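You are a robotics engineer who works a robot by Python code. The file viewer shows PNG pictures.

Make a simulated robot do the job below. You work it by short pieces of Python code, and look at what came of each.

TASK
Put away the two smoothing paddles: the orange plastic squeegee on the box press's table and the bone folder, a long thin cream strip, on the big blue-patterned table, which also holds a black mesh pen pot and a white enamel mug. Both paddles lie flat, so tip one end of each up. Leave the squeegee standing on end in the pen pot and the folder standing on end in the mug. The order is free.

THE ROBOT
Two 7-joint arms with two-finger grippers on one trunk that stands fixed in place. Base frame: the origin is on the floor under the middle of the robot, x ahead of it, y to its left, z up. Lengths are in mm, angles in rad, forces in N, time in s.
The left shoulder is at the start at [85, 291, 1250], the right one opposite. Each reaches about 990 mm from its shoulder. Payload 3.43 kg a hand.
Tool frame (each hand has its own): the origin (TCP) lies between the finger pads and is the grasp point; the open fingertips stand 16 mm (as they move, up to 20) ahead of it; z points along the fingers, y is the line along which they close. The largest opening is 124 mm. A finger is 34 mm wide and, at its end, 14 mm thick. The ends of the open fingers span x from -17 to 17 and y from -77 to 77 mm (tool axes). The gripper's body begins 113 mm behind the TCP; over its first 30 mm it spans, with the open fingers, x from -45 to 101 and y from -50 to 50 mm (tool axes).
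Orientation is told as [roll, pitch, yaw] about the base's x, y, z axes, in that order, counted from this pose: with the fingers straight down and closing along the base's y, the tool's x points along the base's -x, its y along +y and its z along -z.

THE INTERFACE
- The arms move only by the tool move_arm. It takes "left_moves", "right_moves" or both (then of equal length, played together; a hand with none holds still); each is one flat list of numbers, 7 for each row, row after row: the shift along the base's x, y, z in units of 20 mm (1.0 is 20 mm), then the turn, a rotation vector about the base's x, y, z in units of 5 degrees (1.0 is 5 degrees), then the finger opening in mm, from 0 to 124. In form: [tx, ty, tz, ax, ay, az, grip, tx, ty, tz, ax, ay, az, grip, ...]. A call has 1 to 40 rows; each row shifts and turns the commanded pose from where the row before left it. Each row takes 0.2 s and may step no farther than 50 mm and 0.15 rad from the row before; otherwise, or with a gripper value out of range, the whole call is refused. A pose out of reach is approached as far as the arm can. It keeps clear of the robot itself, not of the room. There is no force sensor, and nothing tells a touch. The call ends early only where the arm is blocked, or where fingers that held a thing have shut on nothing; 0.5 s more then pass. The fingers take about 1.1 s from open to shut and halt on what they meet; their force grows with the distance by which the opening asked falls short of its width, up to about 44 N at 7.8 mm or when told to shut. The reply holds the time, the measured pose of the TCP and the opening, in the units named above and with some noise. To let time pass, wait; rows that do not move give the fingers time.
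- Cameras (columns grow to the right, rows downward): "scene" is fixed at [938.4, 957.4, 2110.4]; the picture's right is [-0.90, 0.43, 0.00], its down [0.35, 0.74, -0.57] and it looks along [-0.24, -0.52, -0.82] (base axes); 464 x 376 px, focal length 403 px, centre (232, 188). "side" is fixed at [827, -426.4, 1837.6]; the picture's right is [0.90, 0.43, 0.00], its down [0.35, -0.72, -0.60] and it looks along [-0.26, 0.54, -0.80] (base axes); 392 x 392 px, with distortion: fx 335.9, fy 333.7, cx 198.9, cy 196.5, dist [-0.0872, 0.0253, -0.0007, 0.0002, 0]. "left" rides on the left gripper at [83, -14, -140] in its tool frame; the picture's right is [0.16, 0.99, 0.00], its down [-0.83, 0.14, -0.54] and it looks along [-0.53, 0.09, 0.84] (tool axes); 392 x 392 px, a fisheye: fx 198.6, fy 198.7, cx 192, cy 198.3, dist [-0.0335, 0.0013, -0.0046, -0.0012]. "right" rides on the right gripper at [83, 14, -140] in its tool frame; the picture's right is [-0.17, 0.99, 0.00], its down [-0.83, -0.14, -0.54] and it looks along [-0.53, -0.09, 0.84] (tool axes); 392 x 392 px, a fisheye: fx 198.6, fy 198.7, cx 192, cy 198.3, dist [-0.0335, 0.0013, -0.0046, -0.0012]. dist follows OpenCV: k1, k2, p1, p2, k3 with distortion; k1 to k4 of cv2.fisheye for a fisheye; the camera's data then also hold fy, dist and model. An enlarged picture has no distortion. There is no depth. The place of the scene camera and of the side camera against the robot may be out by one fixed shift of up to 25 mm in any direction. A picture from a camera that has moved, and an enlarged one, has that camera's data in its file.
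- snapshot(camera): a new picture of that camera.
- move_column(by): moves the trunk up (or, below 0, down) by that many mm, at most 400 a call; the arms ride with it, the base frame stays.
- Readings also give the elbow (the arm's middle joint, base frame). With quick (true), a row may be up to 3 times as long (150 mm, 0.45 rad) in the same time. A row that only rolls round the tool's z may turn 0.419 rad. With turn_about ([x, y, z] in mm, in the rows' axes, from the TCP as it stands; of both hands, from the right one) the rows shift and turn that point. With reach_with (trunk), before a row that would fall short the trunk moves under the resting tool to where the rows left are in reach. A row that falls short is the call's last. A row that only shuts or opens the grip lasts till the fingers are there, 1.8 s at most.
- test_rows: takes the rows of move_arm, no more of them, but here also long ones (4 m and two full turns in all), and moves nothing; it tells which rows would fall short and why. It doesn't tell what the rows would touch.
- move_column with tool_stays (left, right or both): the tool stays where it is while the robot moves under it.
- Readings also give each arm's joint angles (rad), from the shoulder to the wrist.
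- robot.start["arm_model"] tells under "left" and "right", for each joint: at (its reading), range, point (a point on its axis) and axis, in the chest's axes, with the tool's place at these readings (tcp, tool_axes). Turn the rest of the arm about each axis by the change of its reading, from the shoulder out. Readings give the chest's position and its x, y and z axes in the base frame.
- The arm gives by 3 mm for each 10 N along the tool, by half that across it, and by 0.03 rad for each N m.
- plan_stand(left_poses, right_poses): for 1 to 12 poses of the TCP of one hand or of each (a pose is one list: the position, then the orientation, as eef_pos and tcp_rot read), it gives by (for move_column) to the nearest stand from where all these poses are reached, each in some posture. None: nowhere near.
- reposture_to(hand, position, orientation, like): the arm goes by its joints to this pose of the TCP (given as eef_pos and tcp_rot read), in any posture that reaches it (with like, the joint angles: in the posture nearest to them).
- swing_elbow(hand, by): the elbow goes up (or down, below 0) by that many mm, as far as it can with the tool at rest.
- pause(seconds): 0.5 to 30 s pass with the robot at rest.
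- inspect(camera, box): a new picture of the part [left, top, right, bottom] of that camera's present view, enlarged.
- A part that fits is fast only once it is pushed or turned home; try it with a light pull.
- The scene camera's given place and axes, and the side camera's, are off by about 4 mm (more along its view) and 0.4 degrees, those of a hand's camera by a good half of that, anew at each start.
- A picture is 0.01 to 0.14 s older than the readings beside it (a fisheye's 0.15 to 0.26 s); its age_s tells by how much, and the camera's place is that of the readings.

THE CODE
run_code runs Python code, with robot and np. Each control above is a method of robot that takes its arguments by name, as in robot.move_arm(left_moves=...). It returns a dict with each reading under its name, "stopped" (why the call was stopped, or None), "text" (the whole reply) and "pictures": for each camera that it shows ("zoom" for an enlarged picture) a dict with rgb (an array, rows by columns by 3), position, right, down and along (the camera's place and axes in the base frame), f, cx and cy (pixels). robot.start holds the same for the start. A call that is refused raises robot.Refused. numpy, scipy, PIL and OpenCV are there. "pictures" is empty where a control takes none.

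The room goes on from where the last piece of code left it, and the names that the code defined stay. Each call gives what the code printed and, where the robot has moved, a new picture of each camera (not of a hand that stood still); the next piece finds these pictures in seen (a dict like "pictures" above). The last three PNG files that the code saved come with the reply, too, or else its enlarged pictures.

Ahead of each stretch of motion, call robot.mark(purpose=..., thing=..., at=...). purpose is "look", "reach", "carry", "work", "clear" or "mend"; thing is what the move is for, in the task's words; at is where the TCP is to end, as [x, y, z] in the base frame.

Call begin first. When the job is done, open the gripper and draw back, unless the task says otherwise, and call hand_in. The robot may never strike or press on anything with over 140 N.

Request:
begin()

```text
The code runs in /workdir/runs/start0.
time: 0.0
left_eef_pos: [422.2, 542.8, 1106.0]
left_tcp_rot: [-0.001, 0.0, -0.002]
left_gripper_width: 124.0
left_joint angles: [0.4, 2.133, 0.209, 2.011, -1.356, 0.52, 2.166]
left_elbow: [145.2, 613.4, 1452.9]
right_eef_pos: [514.0, -401.0, 1150.4]
right_tcp_rot: [0.0, 0.0, 0.0]
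right_gripper_width: 124.0
right_joint angles: [0.091, 2.489, 0.522, 1.895, -1.136, 0.709, 2.508]
right_elbow: [245.9, -510.4, 1523.3]
trunk travel left (down, up): [-406.0, 184.0]
chest position: [67.6, -0.2, 1260.5]
chest axes: [[0.8618, -0.0004, -0.5073], [0.0004, 1.0, 0.0], [0.5073, -0.0002, 0.8618]]
at 0 s; pictures: scene, right, left, side
```

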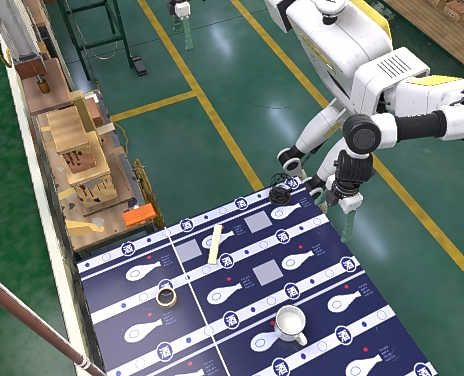

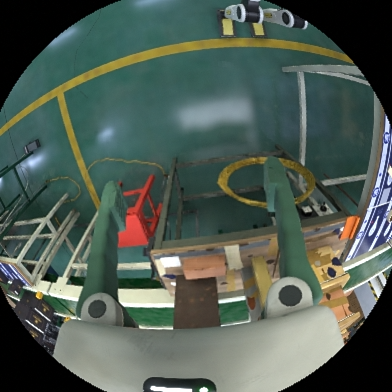

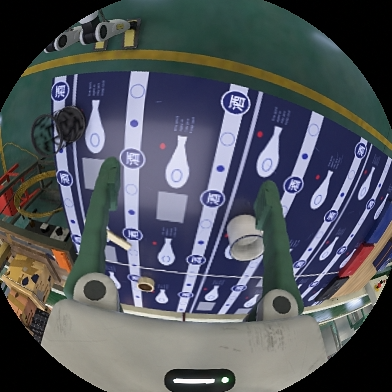

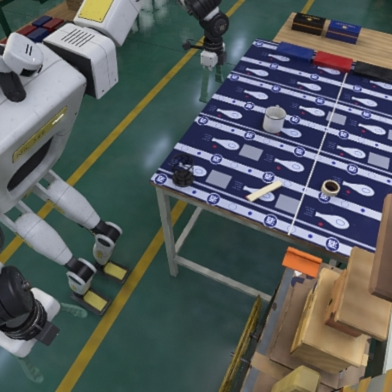

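```python
import pprint
s=robot.start
print(s.keys())
for k,v in s.items():
    if k not in('pictures','text'): pprint.pprint({k:v})
for c,p in s['pictures'].items():
    print(c,{k:v for k,v in p.items() if k!='rgb'})
z1=robot.inspect(camera='scene',box=[105,180,175,250])
z2=robot.inspect(camera='side',box=[265,228,335,298])
print(z1['text'])
print({k:(v if k!='rgb' else v.shape) for k,v in z1['pictures']['zoom'].items()})
```

```text
dict_keys(['stopped', 'text', 'time', 'left_eef_pos', 'left_tcp_rot', 'left_gripper_width', 'left_joint angles', 'left_elbow', 'right_eef_pos', 'right_tcp_rot', 'right_gripper_width', 'right_joint angles', 'right_elbow', 'trunk travel left (down, up)', 'chest position', 'chest axes', 'pictures', 'arm_model'])
{'stopped': None}
{'time': 0.0}
{'left_eef_pos': [422.2, 542.8, 1106.0]}
{'left_tcp_rot': [-0.001, 0.0, -0.002]}
{'left_gripper_width': 124.0}
{'left_joint angles': [0.4, 2.133, 0.209, 2.011, -1.356, 0.52, 2.166]}
{'left_elbow': [145.2, 613.4, 1452.9]}
{'right_eef_pos': [514.0, -401.0, 1150.4]}
{'right_tcp_rot': [0.0, 0.0, 0.0]}
{'right_gripper_width': 124.0}
{'right_joint angles': [0.091, 2.489, 0.522, 1.895, -1.136, 0.709, 2.508]}
{'right_elbow': [245.9, -510.4, 1523.3]}
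{'trunk travel left (down, up)': [-406.0, 184.0]}
{'chest position': [67.6, -0.2, 1260.5]}
{'chest axes': [[0.8618, -0.0004, -0.5073],
                [0.0004, 1.0, 0.0],
                [0.5073, -0.0002, 0.8618]]}
{'arm_model': {'left': {'at': [0.39933,
                               2.13349,
                               0.20892,
                               2.01114,
                               -1.35577,
                               0.52046,
                               2.1663],
                        'axis': [[0.0, -1.0, 0.0],
                                 [0.9213, 0.0, 0.3888],
                                 [0.2074, -0.8459, -0.4914],
                                 [0.5128, 0.5218, -0.6817],
                                 [-0.1674, -0.718, -0.6756],
                                 [-0.7132, 0.5613, -0.4198],
                                 [-0.5073, 0.0001, 0.8618]],
                        'point': [[20.0, 216.0, 0.0],
                                  [20.0, 291.0, 0.0],
                                  [-3.9, 388.6, 56.7],
                                  [-33.0, 612.9, 206.5],
                                  [203.8, 509.3, 305.4],
                                  [258.5, 542.4, 256.8],
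                                  [286.4, 542.4, 209.4]],
                        'range': [[-1.15192, 2.96706],
                                  [-0.40143, 2.56563],
                                  [-2.56563, 2.56563],
                                  [0.03491, 2.51327],
                                  [-1.46608, 1.46608],
                                  [-2.00713, 2.00713],
                                  [-3.00197, 3.00197]],
                        'slides': [False,
                                   False,
                                   False,
                                   False,
                                   False,
                                   False,
                                   False],
                        'tcp': [382.7, 542.4, 45.6],
                        'tool_axes': [[-0.8618, 0.0004, -0.5073],
                                      [0.0004, 1.0, 0.0002],
                                      [0.5073, -0.0001, -0.8618]]},
               'right': {'at': [0.09111,
                                2.48901,
                                0.5222,
                                1.8949,
                                -1.13621,
                                0.7086,
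                                2.50839],
                         'axis': [[0.0, -1.0, 0.0],
                                  [-0.9959, 0.0, -0.0909],
                                  [-0.0722, -0.6073, 0.7912],
                                  [-0.5446, 0.6886, 0.4788],
                                  [0.1976, -0.4495, 0.8712],
                                  [0.5099, 0.8061, 0.3002],
                                  [0.5071, 0.0002, -0.8619]],
                         'point': [[20.0, -216.1, 0.0],
                                   [20.0, -291.0, 0.0],
                                   [11.7, -361.1, 91.3],
                                   [19.0, -511.9, 316.7],
                                   [249.5, -369.9, 374.5],
                                   [316.7, -400.8, 343.3],
                                   [344.6, -400.8, 295.9]],
                         'range': [[-1.15192, 2.96706],
                                   [-0.40143, 2.56563],
                                   [-2.56563, 2.56563],
                                   [0.03491, 2.51327],
                                   [-1.46608, 1.46608],
                                   [-2.00713, 2.00713],
                                   [-3.00197, 3.00197]],
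                         'slides': [False,
                                    False,
                                    False,
                                    False,
                                    False,
                                    False,
                                    False],
                         'tcp': [440.9, -400.7, 132.2],
                         'tool_axes': [[-0.8619, 0.0001, -0.5071],
                                       [-0.0001, 1.0, 0.0002],
                                       [0.5071, 0.0002, -0.8619]]}}}
scene {'position': array([ 938.4,  957.4, 2110.4]), 'right': array([-0.9043,  0.4269,  0.    ]), 'down': array([ 0.3499,  0.7412, -0.5728]), 'along': array([-0.2445, -0.518 , -0.8197]), 'f': 402.6, 'cx': 232.0, 'cy': 188.0, 'age_s': 0.109}
right {'position': array([ 430.6, -387.7, 1290.8]), 'right': array([ 0.1651,  0.9863, -0.0016]), 'down': array([ 0.8312, -0.1383,  0.5385]), 'along': array([ 0.5309, -0.0903, -0.8426]), 'f': 198.6, 'cx': 192.0, 'cy': 198.3, 'fy': 198.7, 'dist': array([-0.0335,  0.0013, -0.0046, -0.0012]), 'model': 'fisheye', 'age_s': 0.241}
left {'position': array([ 338.2,  528.3, 1245.2]), 'right': array([-1.653e-01,  9.862e-01, -2.000e-04]), 'down': array([0.8305, 0.1393, 0.5392]), 'along': array([ 0.5319,  0.0891, -0.8422]), 'f': 198.6, 'cx': 192.0, 'cy': 198.3, 'fy': 198.7, 'dist': array([-0.0335,  0.0013, -0.0046, -0.0012]), 'model': 'fisheye', 'age_s': 0.2}
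side {'position': array([ 827. , -426.4, 1837.6]), 'right': array([0.9013, 0.4332, 0.    ]), 'down': array([ 0.3472, -0.7225, -0.5979]), 'along': array([-0.259 ,  0.5389, -0.8016]), 'f': 335.9, 'cx': 198.9, 'cy': 196.5, 'fy': 333.7, 'dist': array([-0.0872,  0.0253, -0.0007,  0.0002,  0.    ]), 'model': 'radial', 'age_s': 0.059}
5.37 times; it has an f, cx and cy of its own
{'position': array([ 938.4,  957.4, 2110.4]), 'right': array([-0.9043,  0.4269,  0.    ]), 'down': array([ 0.3499,  0.7412, -0.5728]), 'along': array([-0.2445, -0.518 , -0.8197]), 'f': 2162.4, 'cx': 726.2, 'cy': 43.0, 'age_s': 0.109, 'rgb': (376, 464, 3)}
at 0 s; pictures: 002_zoom.png, 003_zoom.png
```

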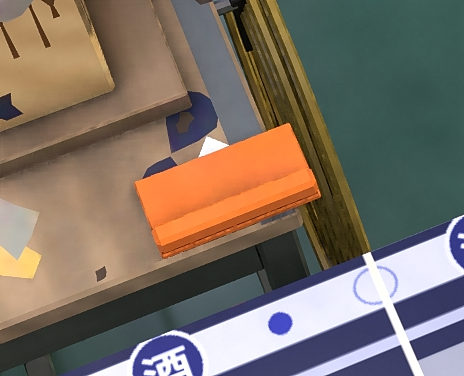

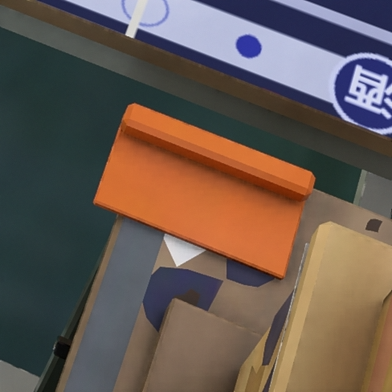

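```python
from PIL import Image
import cv2
Z={}
def zoom(name,cam,box):
    r=robot.inspect(camera=cam,box=box); Z[name]=r['pictures']['zoom']; return Z[name]
Z['sq_scene']=z1['pictures']['zoom'];Z['sq_side']=z2['pictures']['zoom']
def mosaic(names,fn,scale=1.6):
    ims=[Z[n]['rgb'] if isinstance(n,str) else n for n in names]
    h=max(i.shape[0] for i in ims)
    ims=[np.pad(i,((0,h-i.shape[0]),(0,0),(0,0))) for i in ims]
    m=np.hstack(ims)
    Image.fromarray(cv2.resize(m,None,fx=scale,fy=scale,interpolation=cv2.INTER_CUBIC)).save(fn)
zoom('pot_scene','scene',[245,155,315,225]);zoom('pot_side','side',[150,140,215,205])
zoom('mug_scene','scene',[255,290,325,360]);zoom('mug_side','side',[242,88,307,153])
zoom('f_scene','scene',[180,210,250,280]);zoom('f_side','side',[232,158,297,223])
mosaic(['pot_scene','pot_side'],'a.png',1);mosaic(['mug_scene','mug_side'],'b.png',1);mosaic(['f_scene','f_side'],'c.png',1)
```

```text
at 0 s; pictures: a.png, b.png, c.png
```

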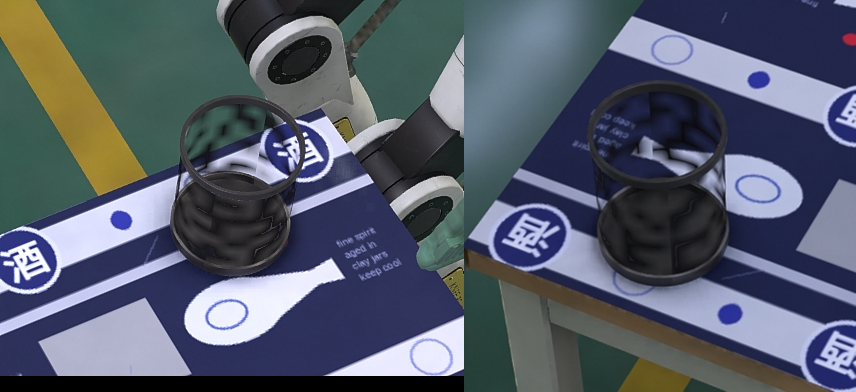

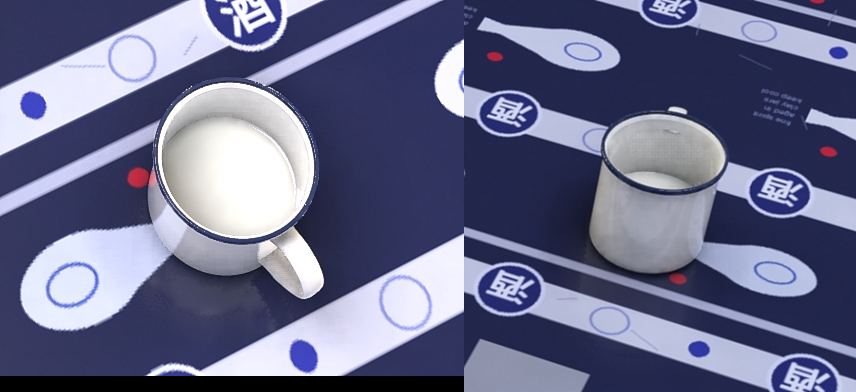

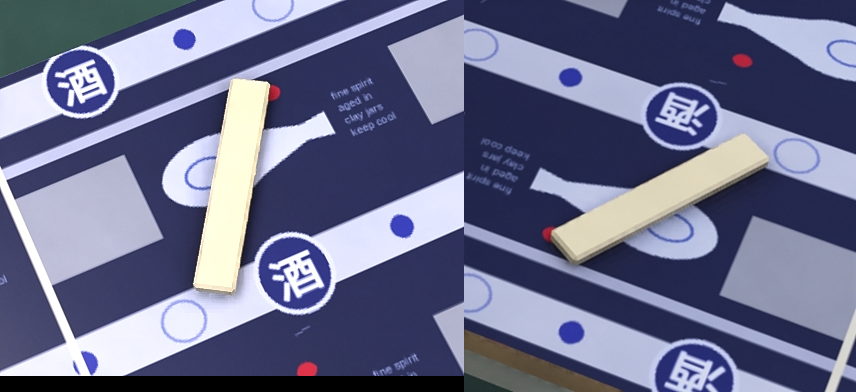

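```python
def ray(p,u,v):
    fx=p['f'];fy=p.get('fy',fx)
    m=p.get('model')
    K=np.array([[fx,0,p['cx']],[0,fy,p['cy']],[0,0,1.]])
    pt=np.array([[[u,v]]],float)
    if m=='fisheye': x,y=cv2.fisheye.undistortPoints(pt,K,np.array(p['dist']))[0,0]
    elif m=='radial': x,y=cv2.undistortPoints(pt,K,np.array(p['dist']))[0,0]
    else: x,y=(u-p['cx'])/fx,(v-p['cy'])/fy
    d=x*np.array(p['right'])+y*np.array(p['down'])+np.array(p['along'])
    return np.array(p['position'],float),d/np.linalg.norm(d)
def proj(p,X):
    X=np.atleast_2d(X).astype(float)-p['position']
    c=np.stack([X@p['right'],X@p['down'],X@p['along']],1)
    fx=p['f'];fy=p.get('fy',fx);m=p.get('model')
    K=np.array([[fx,0,p['cx']],[0,fy,p['cy']],[0,0,1.]])
    if m=='fisheye': return cv2.fisheye.projectPoints(c[None],np.zeros(3),np.zeros(3),K,np.array(p['dist']))[0][0]
    if m=='radial': return cv2.projectPoints(c,np.zeros(3),np.zeros(3),K,np.array(p['dist']))[0][:,0]
    return np.stack([c[:,0]/c[:,2]*fx+p['cx'],c[:,1]/c[:,2]*fy+p['cy']],1)
def tri(*obs):
    A=np.zeros((3,3));b=np.zeros(3);R=[]
    for p,u,v in obs:
        if isinstance(p,str):p=Z[p]
        o,d=ray(p,u,v);M=np.eye(3)-np.outer(d,d);A+=M;b+=M@o;R.append((o,M))
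    X=np.linalg.solve(A,b)
    return X.round(1),[round(float(np.linalg.norm(M@(X-o))),1) for o,M in R]
def onz(p,u,v,z):
    if isinstance(p,str):p=Z[p]
    o,d=ray(p,u,v);return o+d*(z-o[2])/d[2]
print('sq blade corners')
print(tri(('sq_scene',136,181),('sq_side',285,278)))
print(tri(('sq_scene',290,124),('sq_side',94,202)))
print('bar')
print(tri(('sq_scene',318,190),('sq_side',131,104)))
print(tri(('sq_scene',159,250),('sq_side',315,175)))
print('folder')
print(tri(('f_scene',230,80),('f_side',578-464,258)))
print(tri(('f_scene',268,83),('f_side',553-464,231)))
print(tri(('f_scene',195,286),('f_side',769-464,156)))
print(tri(('f_scene',234,290),('f_side',746-464,134)))
print('table dots')
print(tri(('f_scene',184,39),('f_side',571-464,332)))
print(tri(('f_scene',402,226),('f_side',570-464,77)))
print(tri(('f_scene',307,370),('f_side',742-464,61)))
print(tri(('pot_scene',121,220),('pot_side',730-464,314)))
print(tri(('mug_scene',33,105),('mug_side',699-464,349)))
print(tri(('mug_scene',138,177),('mug_side',678-464,279)))
print('pot rim',tri(('pot_scene',243,146),('pot_side',657-464,133)))
print('pot base',tri(('pot_scene',231,222),('pot_side',663-464,231)))
print('mug rim',tri(('mug_scene',237,160),('mug_side',664-464,151)))
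zoom('L1','left',[20,70,150,200]);zoom('L2','left',[130,130,280,280]);zoom('R1','right',[310,190,385,265])
mosaic(['L1'],'a.png',2);mosaic(['L2'],'b.png',2);mosaic(['R1'],'c.png',2)
```

```text
sq blade corners
(array([976.3, 100.8, 861.8]), [1.9, 1.9])
(array([866.1, 100.2, 859.4]), [0.5, 0.5])
bar
(array([866.7, 165.4, 870. ]), [0.5, 0.5])
(array([976.3, 165.6, 871.9]), [0.8, 0.8])
folder
(array([690.5, 289.4, 866.8]), [0.6, 0.6])
(array([669.2, 302.1, 866.6]), [0.1, 0.1])
(array([770.1, 414.6, 867.6]), [0.1, 0.1])
(array([750.4, 426.8, 866.3]), [1.1, 1.1])
table dots
(array([704.3, 242.9, 858.6]), [0.4, 0.4])
(array([633.7, 429.3, 859.4]), [0.2, 0.2])
(array([729.5, 491. , 859.5]), [0.3, 0.3])
(array([487. , 242.6, 858.6]), [0.9, 0.9])
(array([704.8, 614.8, 860.1]), [0.5, 0.5])
(array([669.5, 677.4, 860. ]), [0.7, 0.7])
pot rim (array([421.8, 279.7, 954.8]), [1.0, 1.0])
pot base (array([421.3, 279.9, 864.1]), [0.5, 0.5])
mug rim (array([633.6, 709.9, 939.1]), [0.3, 0.3])
at 0 s; pictures: a.png, b.png, c.png
```

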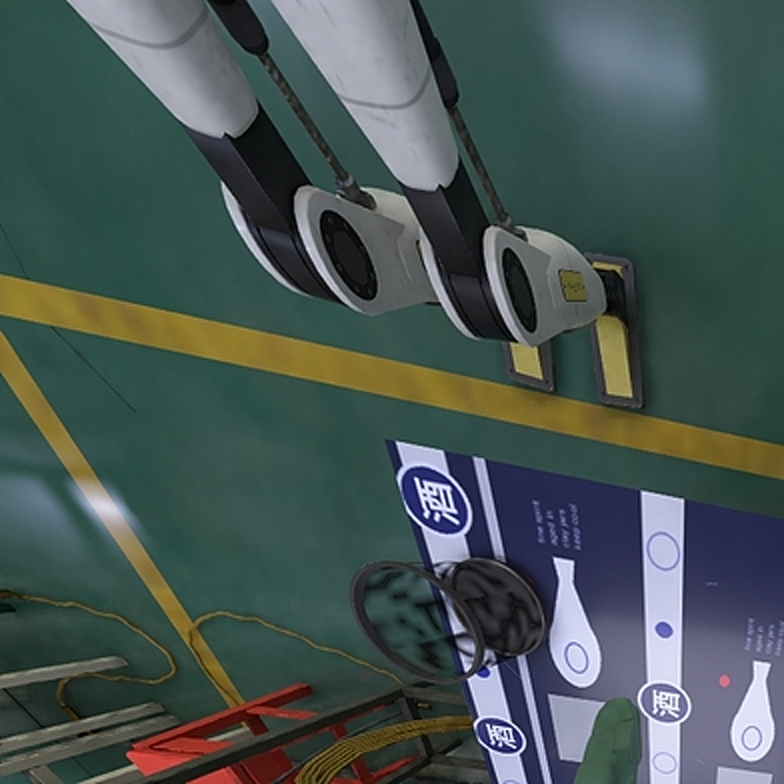

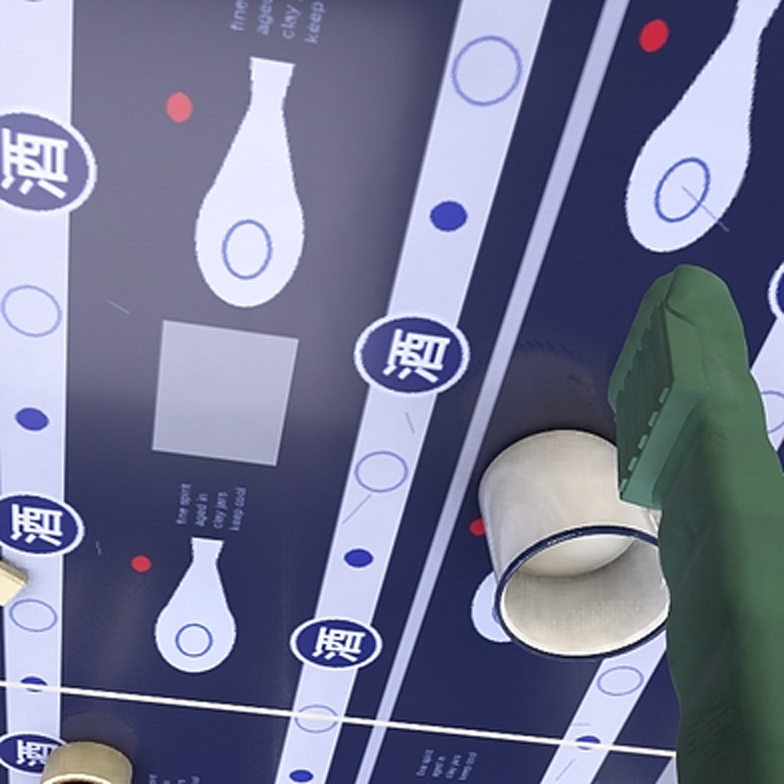

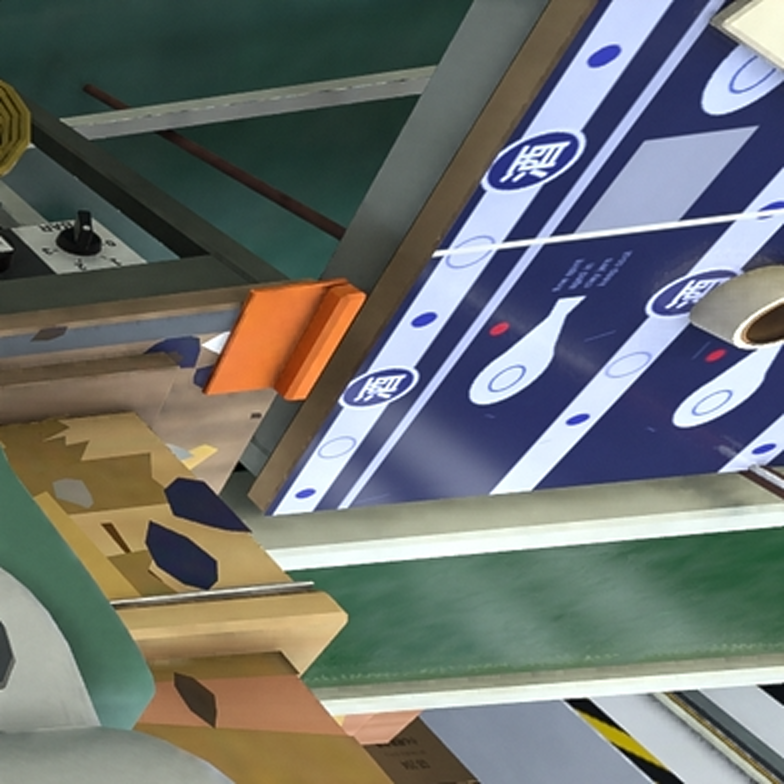

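```python
P0=robot.start['pictures']
for n,u,v in [('L2',448,216),('L2',178,107),('L2',653,36),('L2',358,558),('L2',141,564),('L2',31,419),('L1',664,630),('L1',725,681),('R1',604,56),('R1',425,320),('R1',499,329),('R1',578,419),('R1',305,494)]:
    print(n,u,v,onz(n,u/2-.25,v/2-.25,859.3).round(1))
def zoomat(name,cam,X,half,pic=None):
    p=pic if pic is not None else robot.snapshot(camera=cam)['pictures'][cam]
    u,v=proj(p,X)[0]
    H,W=p['rgb'].shape[:2]
    l=int(np.clip(round(u-half),0,W-2*half));t=int(np.clip(round(v-half),0,H-2*half))
    return zoom(name,cam,[l,t,l+2*half,t+2*half])
zoom('o1','scene',[20,60,220,280]);zoom('o2','side',[210,180,392,392]);zoom('o3','right',[130,150,392,392])
mosaic(['o1'],'a.png',2);mosaic(['o2'],'b.png',2);mosaic(['o3'],'c.png',2)
```

```text
L2 448 216 [497.9 616.7 859.3]
L2 178 107 [467.6 489.3 859.3]
L2 653 36 [405.3 680.9 859.3]
L2 358 558 [720.7 617.4 859.3]
L2 141 564 [747.  490.6 859.3]
L2 31 419 [648.5 426.2 859.3]
L1 664 630 [426.2 426.  859.3]
L1 725 681 [467.5 490.4 859.3]
R1 604 56 [713.9 263.4 859.3]
R1 425 320 [936.6 264.8 859.3]
R1 499 329 [956.7 327.4 859.3]
R1 578 419 [1084.4  454.1  859.3]
R1 305 494 [1159.4  264.4  859.3]
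at 0 s; pictures: a.png, b.png, c.png
```

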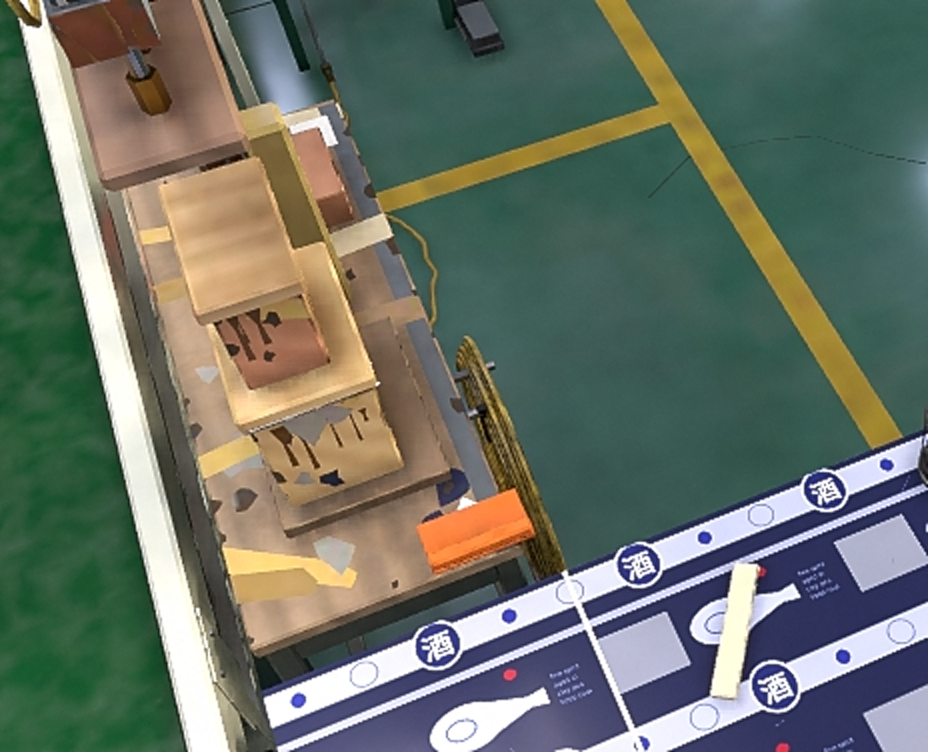

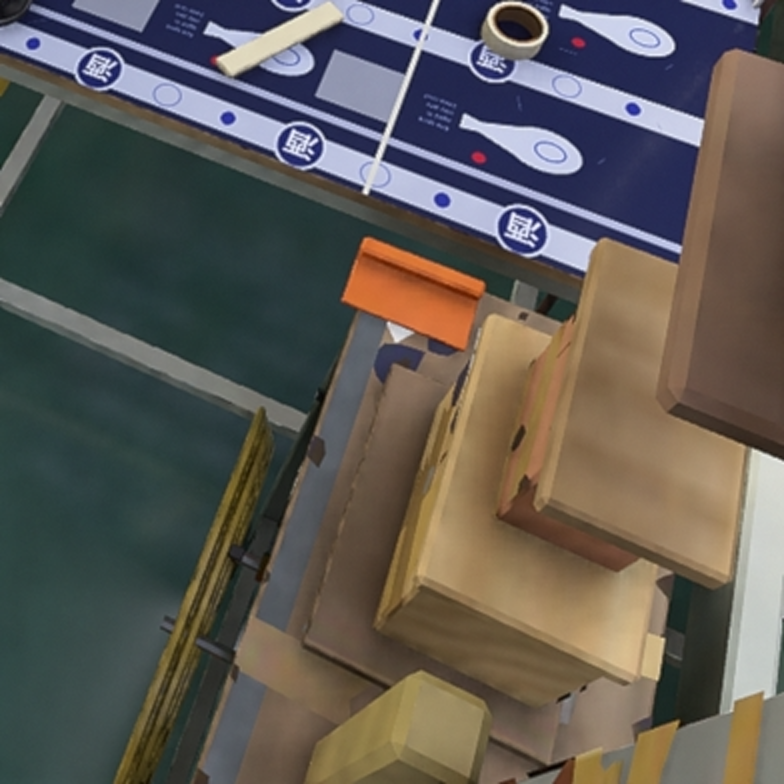

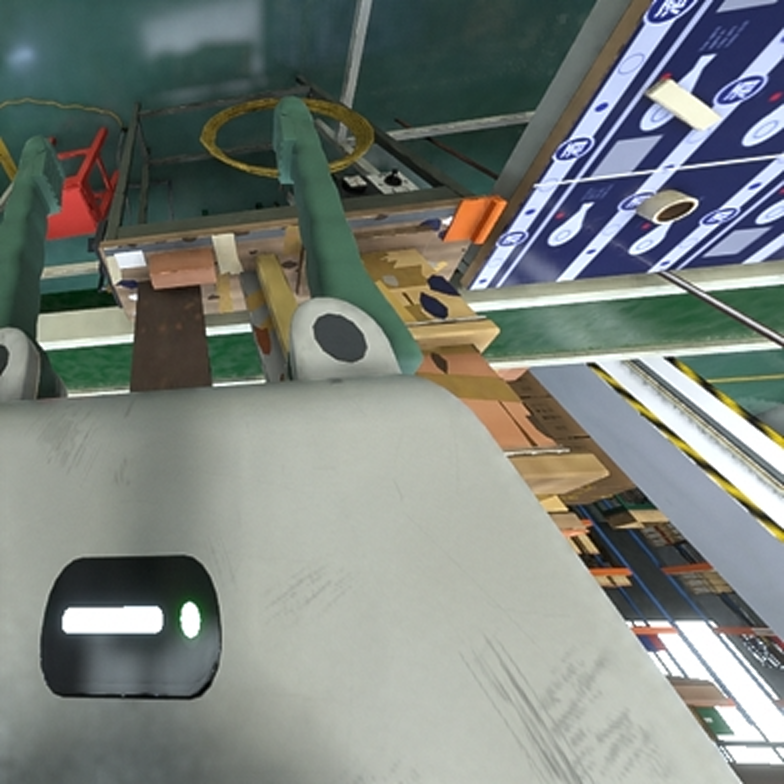

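```python
from scipy.optimize import least_squares
from scipy.spatial.transform import Rotation as Rot
dots=[]
for x in (487,704.3,921.6,1138.9): dots.append(('b',np.array([x,242.8,859.])))
for x in (416.4,633.7,1068.3): dots.append(('b',np.array([x,429.2,859.4])))
for x in (487.4,704.8,922.1): dots.append(('b',np.array([x,614.8,860.])))
for x in (416.8,1068.6): dots.append(('b',np.array([x,801.,860.])))
for x in (457.5,729.5,1001.5): dots.append(('r',np.array([x,491,859.5])))
for x in (397.5,941.5): dots.append(('r',np.array([x,677.4,860])))
dots.append(('r',np.array([941.3,305,859])))
sh0=np.array([5,1,10.])
def finddot(pic,kind,uv,rmax=25):
    im=pic['rgb'].astype(float);r,g,b=im[...,0],im[...,1],im[...,2]
    m=((r>g*1.5+15)&(r>b*1.3)) if kind=='r' else ((b>r*1.7)&(b>g*1.6)&(b-r>65))
    n,lab,st,ce=cv2.connectedComponentsWithStats(cv2.morphologyEx(m.astype(np.uint8),cv2.MORPH_OPEN,np.ones((3,3),np.uint8)))
    best=None
    for i in range(1,n):
        d=np.linalg.norm(ce[i]-uv)
        if 25<st[i,4]<3500 and d<rmax and (best is None or d<best[0]): best=(d,ce[i],st[i,4])
    return best
OBS=[]
for cam in ('scene','side','left','right'):
    p=P0[cam];H,W=p['rgb'].shape[:2]
    for i,(k,X) in enumerate(dots):
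        Xc=X+(sh0 if cam in('left','right') else 0)
        u,v=proj(p,Xc)[0]
        if not(5<u<W-5 and 5<v<H-5): continue
        try: z=zoomat('t',cam,Xc,32,p)
        except Exception as e: print(cam,i,e);continue
        f=finddot(z,k,proj(z,Xc)[0])
        if f: OBS.append((cam,i,ray(z,*f[1])));print(cam,i,(f[1]-proj(z,Xc)[0]).round(1),f[2],round(z['f']))
```

```text
scene 0 [-1.5  0.8] 370 2365
scene 1 [-0.4  0.6] 412 2365
scene 2 [1.5 0.2] 478 2365
scene 3 [ 3.6 -0.3] 506 2365
scene 4 [-1.6  0.2] 430 2365
scene 5 [-0.6  0.1] 492 2365
scene 6 [ 3.6 -2.1] 421 2365
scene 7 [-0.2 -0.1] 555 2365
scene 8 [ 1.  -0.4] 635 2365
scene 9 [ 2.8 -1. ] 675 2365
scene 10 [ 0.2 -0.8] 700 2365
scene 12 [-0.4  0. ] 309 2365
scene 13 [0.2 0.1] 354 2365
scene 14 [0.7 0.3] 339 2365
scene 15 [ 0.7 -0.6] 373 2365
scene 16 [ 1.7 -0.4] 420 2365
scene 17 [0.9 0.3] 340 2365
side 0 [-1.4 -0.1] 409 2038
side 1 [-0.5 -0. ] 450 2030
side 2 [0.  0.3] 533 1983
side 4 [-0.8 -0.5] 299 2033
side 5 [-0.1 -0.3] 339 2030
side 6 [ 0.8 -0.3] 406 1935
side 7 [-0.2 -0.2] 244 2014
side 8 [-0.2 -0.5] 273 2006
side 9 [-0.3 -0.8] 316 1962
side 10 [0.4 0.1] 197 1990
side 11 [ 0.4 -0.7] 254 1920
side 12 [-0.7 -0.8] 184 2027
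side 13 [ 0.2 -0.8] 207 2019
side 14 [ 2.2 -0.4] 229 1955
side 15 [-0.8 -0.3] 146 2009
side 16 [ 1.5 -0.4] 183 1947
side 17 [1.2 0. ] 319 1978
left 0 [3.6 8.2] 195 563
left 1 [-0.6  2.1] 289 709
left 4 [-4.2  5.1] 1082 878
left 5 [-2.  3.] 713 1050
left 6 [ 0.2 -0. ] 106 757
left 7 [-4.3  2.5] 1304 1131
left 8 [-1.   0.6] 615 1116
left 9 [ 0.3 -0.5] 243 939
left 10 [-3.5  0.7] 616 700
left 11 [ 0.9 -0.4] 98 759
left 12 [-3.8  4.3] 684 1056
left 13 [-0.9  2. ] 339 1073
left 14 [0.5 1.1] 96 833
left 15 [-4.   1.3] 704 894
left 16 [0.8 0.5] 131 901
right 0 [ 4.  -2.3] 94 214
right 1 [ 5.4 -2.2] 118 373
right 2 [ 4.5 -1.5] 60 372
right 14 [ 3.7 -1.7] 27 366
right 17 [ 4.4 -1.6] 37 370
at 0 s; pictures: 073_zoom.png, 074_zoom.png, 075_zoom.png
```

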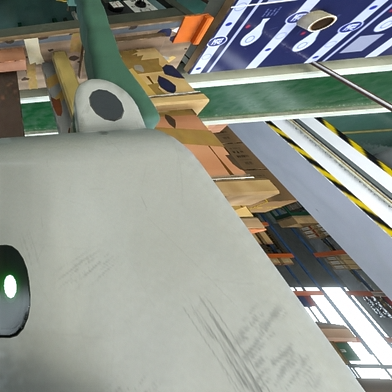

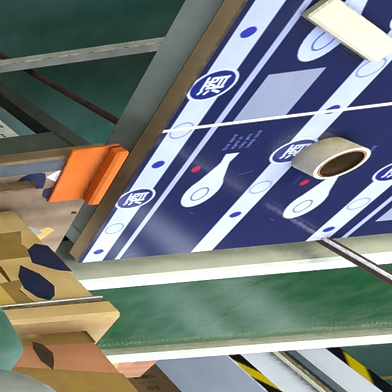

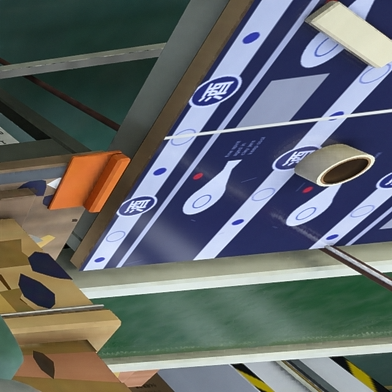

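```python
cams=['scene','side','left','right']
def Rc(p): return np.stack([p['right'],p['down'],p['along']],1)
OB=[(c,i,o,Rc(P0[c]),Rc(P0[c]).T@d) for c,i,(o,d) in OBS if (c,i) not in (('scene',6),('left',0))]
def bundle(OB):
    N=len(dots)
    def un(x): return x[:3],x[3],x[4:28].reshape(4,6),x[28:].reshape(N,2)
    def res(x):
        sh,zt,C,D=un(x);r=[sh/15]
        for k,c in enumerate(cams):
            r.append(C[k,:3]/(np.array([2.5,2.5,4.]) if k<2 else np.array([1.5,1.5,2.2])));r.append(C[k,3:]/(0.005 if k<2 else 0.0035))
        for c,i,o,R,d in OB:
            k=cams.index(c);oo=o+R@C[k,:3]+(sh if k<2 else 0);dd=R@Rot.from_rotvec(C[k,3:]).apply(d)
            v=np.array([*D[i],zt])-oo;v/=np.linalg.norm(v);r.append((v-dd/np.linalg.norm(dd))/(0.0003 if k<2 else 0.001))
        r.append(((D-np.array([X[:2] for _,X in dots]))/200).ravel())
        return np.concatenate(r)
    x0=np.concatenate([sh0,[869],np.zeros(24),np.array([X[:2]+sh0[:2] for _,X in dots]).ravel()])
    s=least_squares(res,x0,loss='soft_l1',f_scale=2)
    cov=np.linalg.inv(s.jac.T@s.jac);sd=np.sqrt(np.diag(cov))
    sh,zt,C,D=un(s.x);print('shift',sh.round(1),'zt',round(zt,1),'+-',sd[3].round(1),'xy sd',sd[30:32].round(1),'cost',round(s.cost,1));print(C.round(4))
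    return sh,zt,C,D
np.set_printoptions(suppress=True,linewidth=150)
SH,ZT,CC,DD=bundle(OB);print(DD.round(1))
def camname(p):
    if np.linalg.norm(p['position']-P0['scene']['position'])<1: return 'scene'
    if np.linalg.norm(p['position']-P0['side']['position'])<1: return 'side'
def cor(p,cam=None):
    if isinstance(p,str):p=Z[p]
    cam=cam or camname(p);k=cams.index(cam);R=Rc(p);q=dict(p)
    q['position']=p['position']+R@CC[k,:3]+(SH if k<2 else 0)
    R2=R@Rot.from_rotvec(CC[k,3:]).as_matrix();q['right'],q['down'],q['along']=R2.T
    return q
def T2(a,ua,b,ub): return tri((cor(a),*ua),(cor(b),*ub))
print('sq')
for a,b in [((136,181),(285,278)),((290,124),(94,202)),((318,190),(131,104)),((159,250),(315,175))]: print(T2('sq_scene',a,'sq_side',b))
print('folder')
for a,b in [((230,80),(114,258)),((268,83),(89,231)),((195,286),(305,156)),((234,290),(282,134))]: print(T2('f_scene',a,'f_side',b))
print(T2('pot_scene',(243,146),'pot_side',(193,133)),T2('mug_scene',(237,160),'mug_side',(200,151)))
zoom('s1','scene',[118,192,162,236]);zoom('s2','side',[278,238,326,286]);zoom('s3','right',[335,210,370,245])
mosaic(['s1'],'a.png',2);mosaic(['s2'],'b.png',2);mosaic(['s3'],'c.png',2)
```

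```text
shift [4.3 4.7 2. ] zt 871.8 +- 2.1 xy sd [1.9 1.6] cost 3.6
[[ 0.195  -0.6639 -0.3268  0.0062 -0.0009  0.0016]
 [ 0.6544  0.088   1.2075  0.0025 -0.0011 -0.0004]
 [ 0.1689 -0.5259 -1.0264  0.0006 -0.0026  0.0019]
 [ 0.0117  0.4976  1.0389 -0.0007 -0.0007  0.0017]]
[[ 492.   242.9]
 [ 707.7  243. ]
 [ 923.   243.1]
 [1138.1  243.3]
 [ 421.9  428.4]
 [ 637.7  428.5]
 [1068.3  428.5]
 [ 492.1  613.4]
 [ 707.7  613.5]
 [ 922.9  613.5]
 [ 422.1  798.6]
 [1068.4  798.6]
 [ 462.4  490.3]
 [ 732.6  490.3]
 [1003.1  490.4]
 [ 402.3  675.8]
 [ 943.1  675.9]
 [ 943.   305.1]]
sq
(array([977.4, 101.7, 876. ]), [1.4, 1.4])
(array([868.2, 101.1, 873.6]), [0.5, 0.5])
(array([868.8, 165.9, 883.5]), [0.4, 0.4])
(array([977.5, 166.1, 885.4]), [0.3, 0.3])
folder
(array([693.9, 289.3, 879.5]), [0.3, 0.3])
(array([672.8, 301.9, 879.3]), [0.2, 0.2])
(array([772.9, 413.9, 879.6]), [0.2, 0.2])
(array([753.3, 426.1, 878.3]), [1.1, 1.1])
(array([427. , 280.1, 966.5]), [0.1, 0.1]) (array([637.3, 708.4, 949.3]), [0.1, 0.1])
at 0 s; pictures: a.png, b.png, c.png
```

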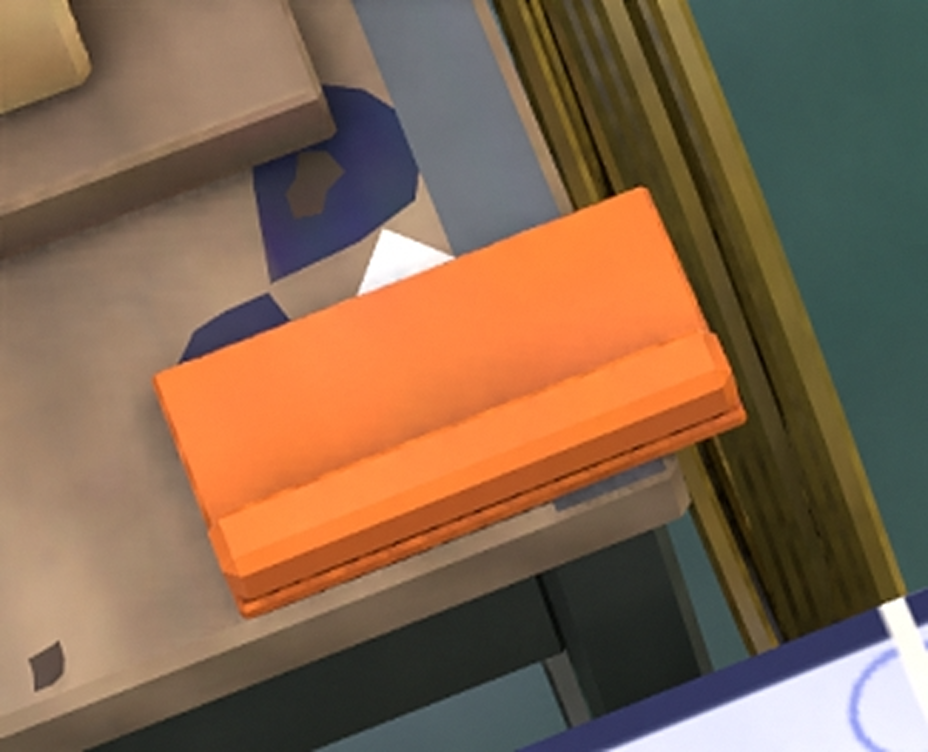

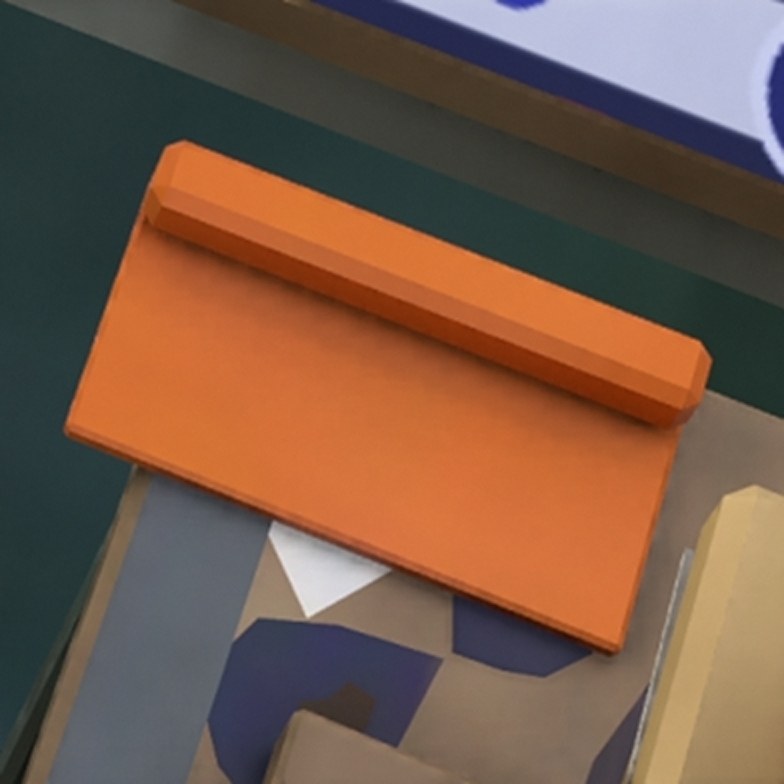

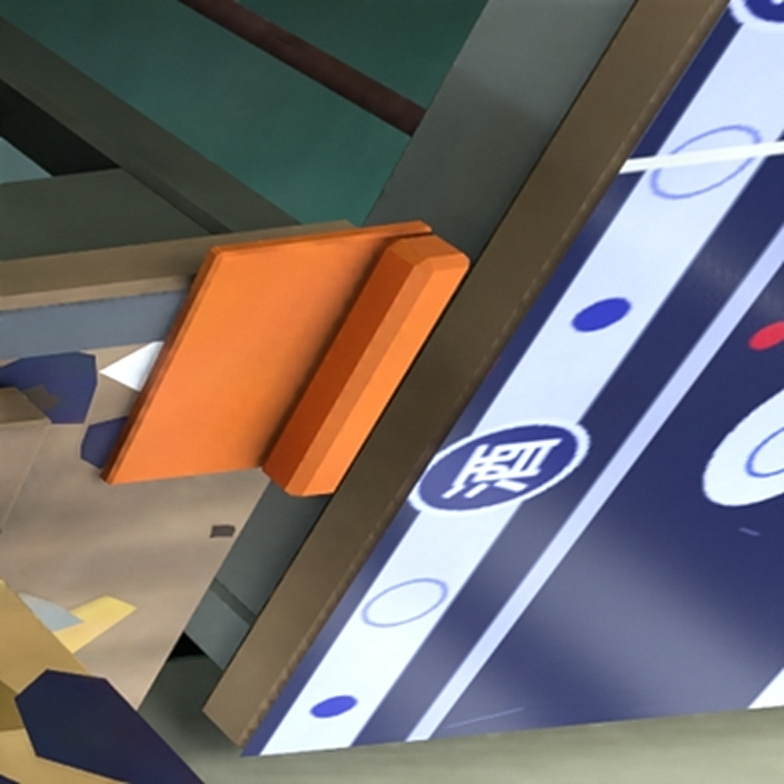

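```python
h=lambda u,v:(u/2-.25,v/2-.25)
s1,s2,s3=cor('s1'),cor('s2'),cor('s3','right')
print('white tip',tri((s1,*h(384,229)),(s2,*h(308,616)),(s3,*h(100,372))))
print('blade near',tri((s1,*h(641,188)),(s2,*h(69,426)),(s3,*h(216,251))))
print('blade far',tri((s1,*h(158,377)),(s2,*h(619,647)),(s3,*h(110,483))))
print('bar top near -y',tri((s1,*h(702,338)),(s2,*h(163,185)),(s3,*h(418,260))))
print('bar top near +y',tri((s1,*h(716,370)),(s2,*h(183,142)),(s3,*h(456,254))))
print('bar top far -y',tri((s1,*h(219,520)),(s2,*h(688,388)),(s3,*h(298,496))))
print('bar top far +y',tri((s1,*h(231,556)),(s2,*h(700,340)),(s3,*h(332,492))))
zp=871
print('blade +y near/far',onz(s1,*h(746,418),zp+2),onz(s1,*h(243,612),zp+2),onz(s3,*h(425,223),zp+2))
print('press table edge',onz(s1,*h(674,458),zp),onz(s1,*h(561,205),zp),onz(s1,*h(100,670),zp),onz(s2,*h(136,466),zp),onz(s2,*h(25,780),zp))
print('board corner',tri((s1,*h(321,90)),(s2,*h(300,711))))
print('big table edge',onz(s2,*h(300,0),ZT),onz(s2,*h(760,140),ZT))
o1,o2=cor('o1'),cor('o2')
print('box1 lid corner near +y',tri((o1,*h(373,378)),(o2,*h(492,316))))
print('box1 lid corner near -y',tri((o1,*h(323,243)),(o2,*h(418,578))))
print('box2 lid near +y',tri((o1,*h(300,281)),(o2,*h(606,240))))
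print('box2 lid near -y',tri((o1,*h(257,158)),(o2,*h(545,500))))
print('platen near +y',tri((o1,*h(240,140)),(o2,*h(735,52))))
def circ(pic,pts,z):
    P=np.array([onz(pic,u,v,z)[:2] for u,v in pts]);A=np.c_[2*P,np.ones(len(P))];s=np.linalg.lstsq(A,(P**2).sum(1),rcond=None)[0]
    return s[:2].round(1),round(np.sqrt(s[2]+s[0]**2+s[1]**2),1)
print('pot outer',circ(cor('pot_scene'),[(180,146),(243,95),(306,147),(243,200)],966.5),circ(cor('pot_side'),[(123,130),(193,80),(263,135),(193,184)],966.5))
print('pot inner',circ(cor('pot_scene'),[(186,146),(243,100),(300,147),(243,191)],966.5),circ(cor('pot_side'),[(129,130),(193,85),(257,135),(193,179)],966.5))
print('mug outer',circ(cor('mug_scene'),[(153,160),(237,78),(320,160),(237,243)],949.3),circ(cor('mug_side'),[(137,150),(200,110),(264,153),(200,194)],949.3))
print('mug inner',circ(cor('mug_scene'),[(163,160),(237,88),(311,160),(237,235)],949.3))
zoom('p1','scene',[260,168,300,208]);zoom('p2','side',[164,150,204,190]);zoom('p3','left',[25,100,90,165])
mosaic(['p1'],'a.png',2);mosaic(['p2'],'b.png',2);mosaic(['p3'],'c.png',2)
```

```text
white tip (array([922.6,  84.9, 872.4]), [0.6, 0.5, 0.6])
blade near (array([869. , 101.2, 875.2]), [0.3, 0.1, 0.2])
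blade far (array([977.3, 102.8, 876.3]), [1.0, 0.8, 0.7])
bar top near -y (array([870.1, 151.8, 888.3]), [0.5, 1.1, 0.9])
bar top near +y (array([870.1, 161.9, 889.1]), [1.1, 1.4, 1.6])
bar top far -y (array([974.9, 152.4, 891.7]), [0.6, 0.4, 0.8])
bar top far +y (array([974.6, 162.7, 892.5]), [0.2, 0.6, 0.4])
blade +y near/far [867.70846936 164.07395315 873.        ] [976.99667573 163.97871083 873.        ] [869.45569143 165.99275327 873.        ]
press table edge [884.47816968 165.62074915 871.        ] [885.94506526  94.87050961 871.        ] [1007.6228403   163.31477849  871.        ] [883.51472673 100.97242221 871.        ] [883.29382432  29.49841072 871.        ]
board corner (array([924.4,  56.8, 888.5]), [0.4, 0.4])
big table edge [883.69534834 217.19059168 871.78568253] [977.83221619 226.04484337 871.78568253]
box1 lid corner near +y (array([ 962.5,   40.7, 1051.4]), [0.1, 0.1])
box1 lid corner near -y (array([ 961.6, -156.9, 1052.1]), [0.5, 0.5])
box2 lid near +y (array([ 989.2,   34.3, 1198.8]), [0.0, 0.0])
box2 lid near -y (array([ 988.2, -138.4, 1198.5]), [0.5, 0.5])
platen near +y (array([ 986.5,   45.9, 1373. ]), [0.9, 0.9])
pot outer (array([427. , 280.5]), np.float64(42.0)) (array([426.4, 281.6]), np.float64(41.5))
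pot inner (array([426.4, 279.2]), np.float64(37.2)) (array([426.5, 281.4]), np.float64(37.7))
mug outer (array([637.2, 707.6]), np.float64(44.4)) (array([637.8, 708.4]), np.float64(45.0))
mug inner (array([637.2, 708.4]), np.float64(39.4))
at 0 s; pictures: a.png, b.png, c.png
```

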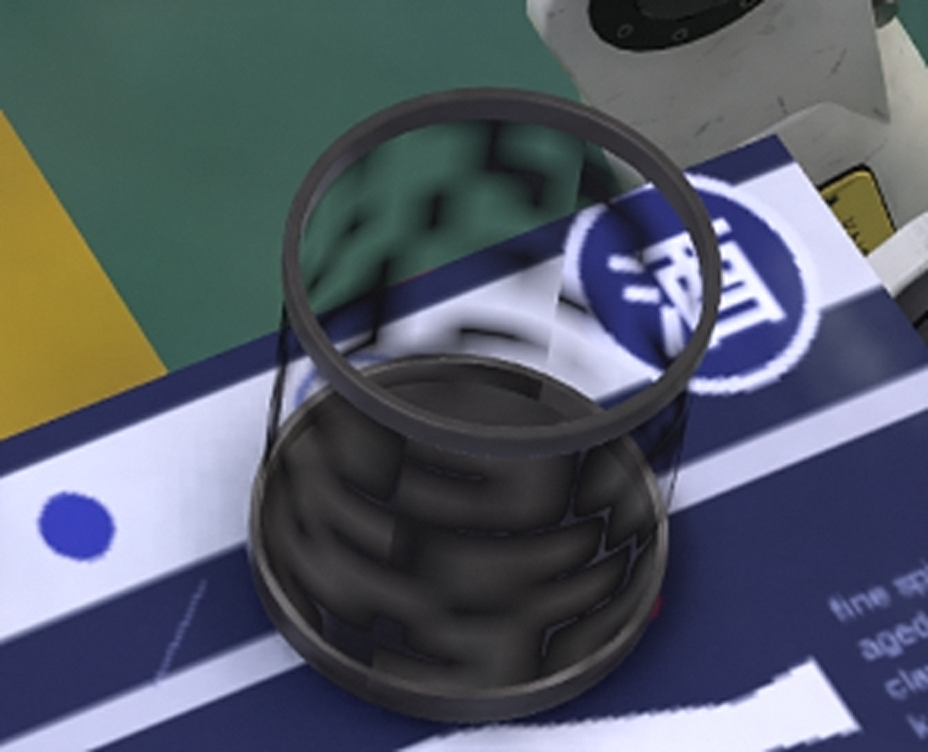

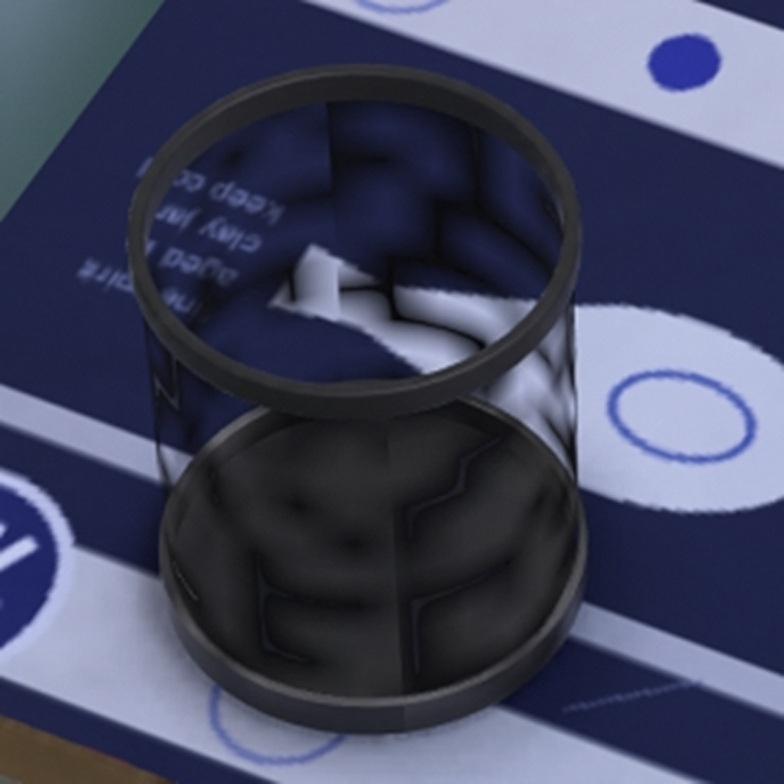

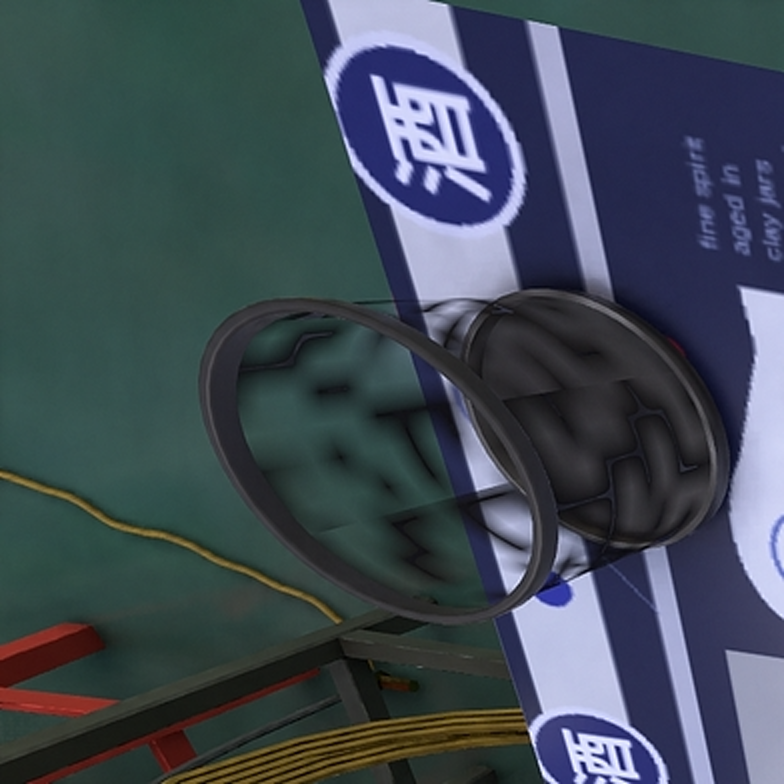

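```python
R0=np.diag([-1.,1,-1])
def rpy2R(r): return Rot.from_euler('xyz',r).as_matrix()@R0
def R2rpy(R): return Rot.from_matrix(R@R0.T).as_euler('xyz')
def Rzx(z,x):
    z=np.array(z,float);z/=np.linalg.norm(z);x=np.array(x,float);x-=z*(x@z);x/=np.linalg.norm(x);return np.stack([x,np.cross(z,x),z],1)
d2r=np.deg2rad
import warnings;warnings.filterwarnings('ignore')
for yaw in (0,10,20):
    Rg=Rzx([np.cos(d2r(yaw)),np.sin(d2r(yaw)),0],[0,-1,0])
    print(yaw,robot.plan_stand(right_poses=[[862,157,881,*R2rpy(Rg)]])['text'])
zoom('h1','scene',[315,140,395,250]);zoom('h2','side',[170,10,250,110]);zoom('h3','side',[0,255,100,365])
zoom('h4','scene',[160,0,215,55]);zoom('h5','left',[75,145,145,215]);zoom('h6','right',[240,145,310,215])
mosaic(['h1','h2'],'a.png',1.5);mosaic(['h3','h4'],'b.png',1.5);mosaic(['h5','h6'],'c.png',1.5)
```

```text
0 by: -400.0
10 by: -400.0
20 by: -400.0
at 0 s; pictures: scene, side, a.png, b.png, c.png
```

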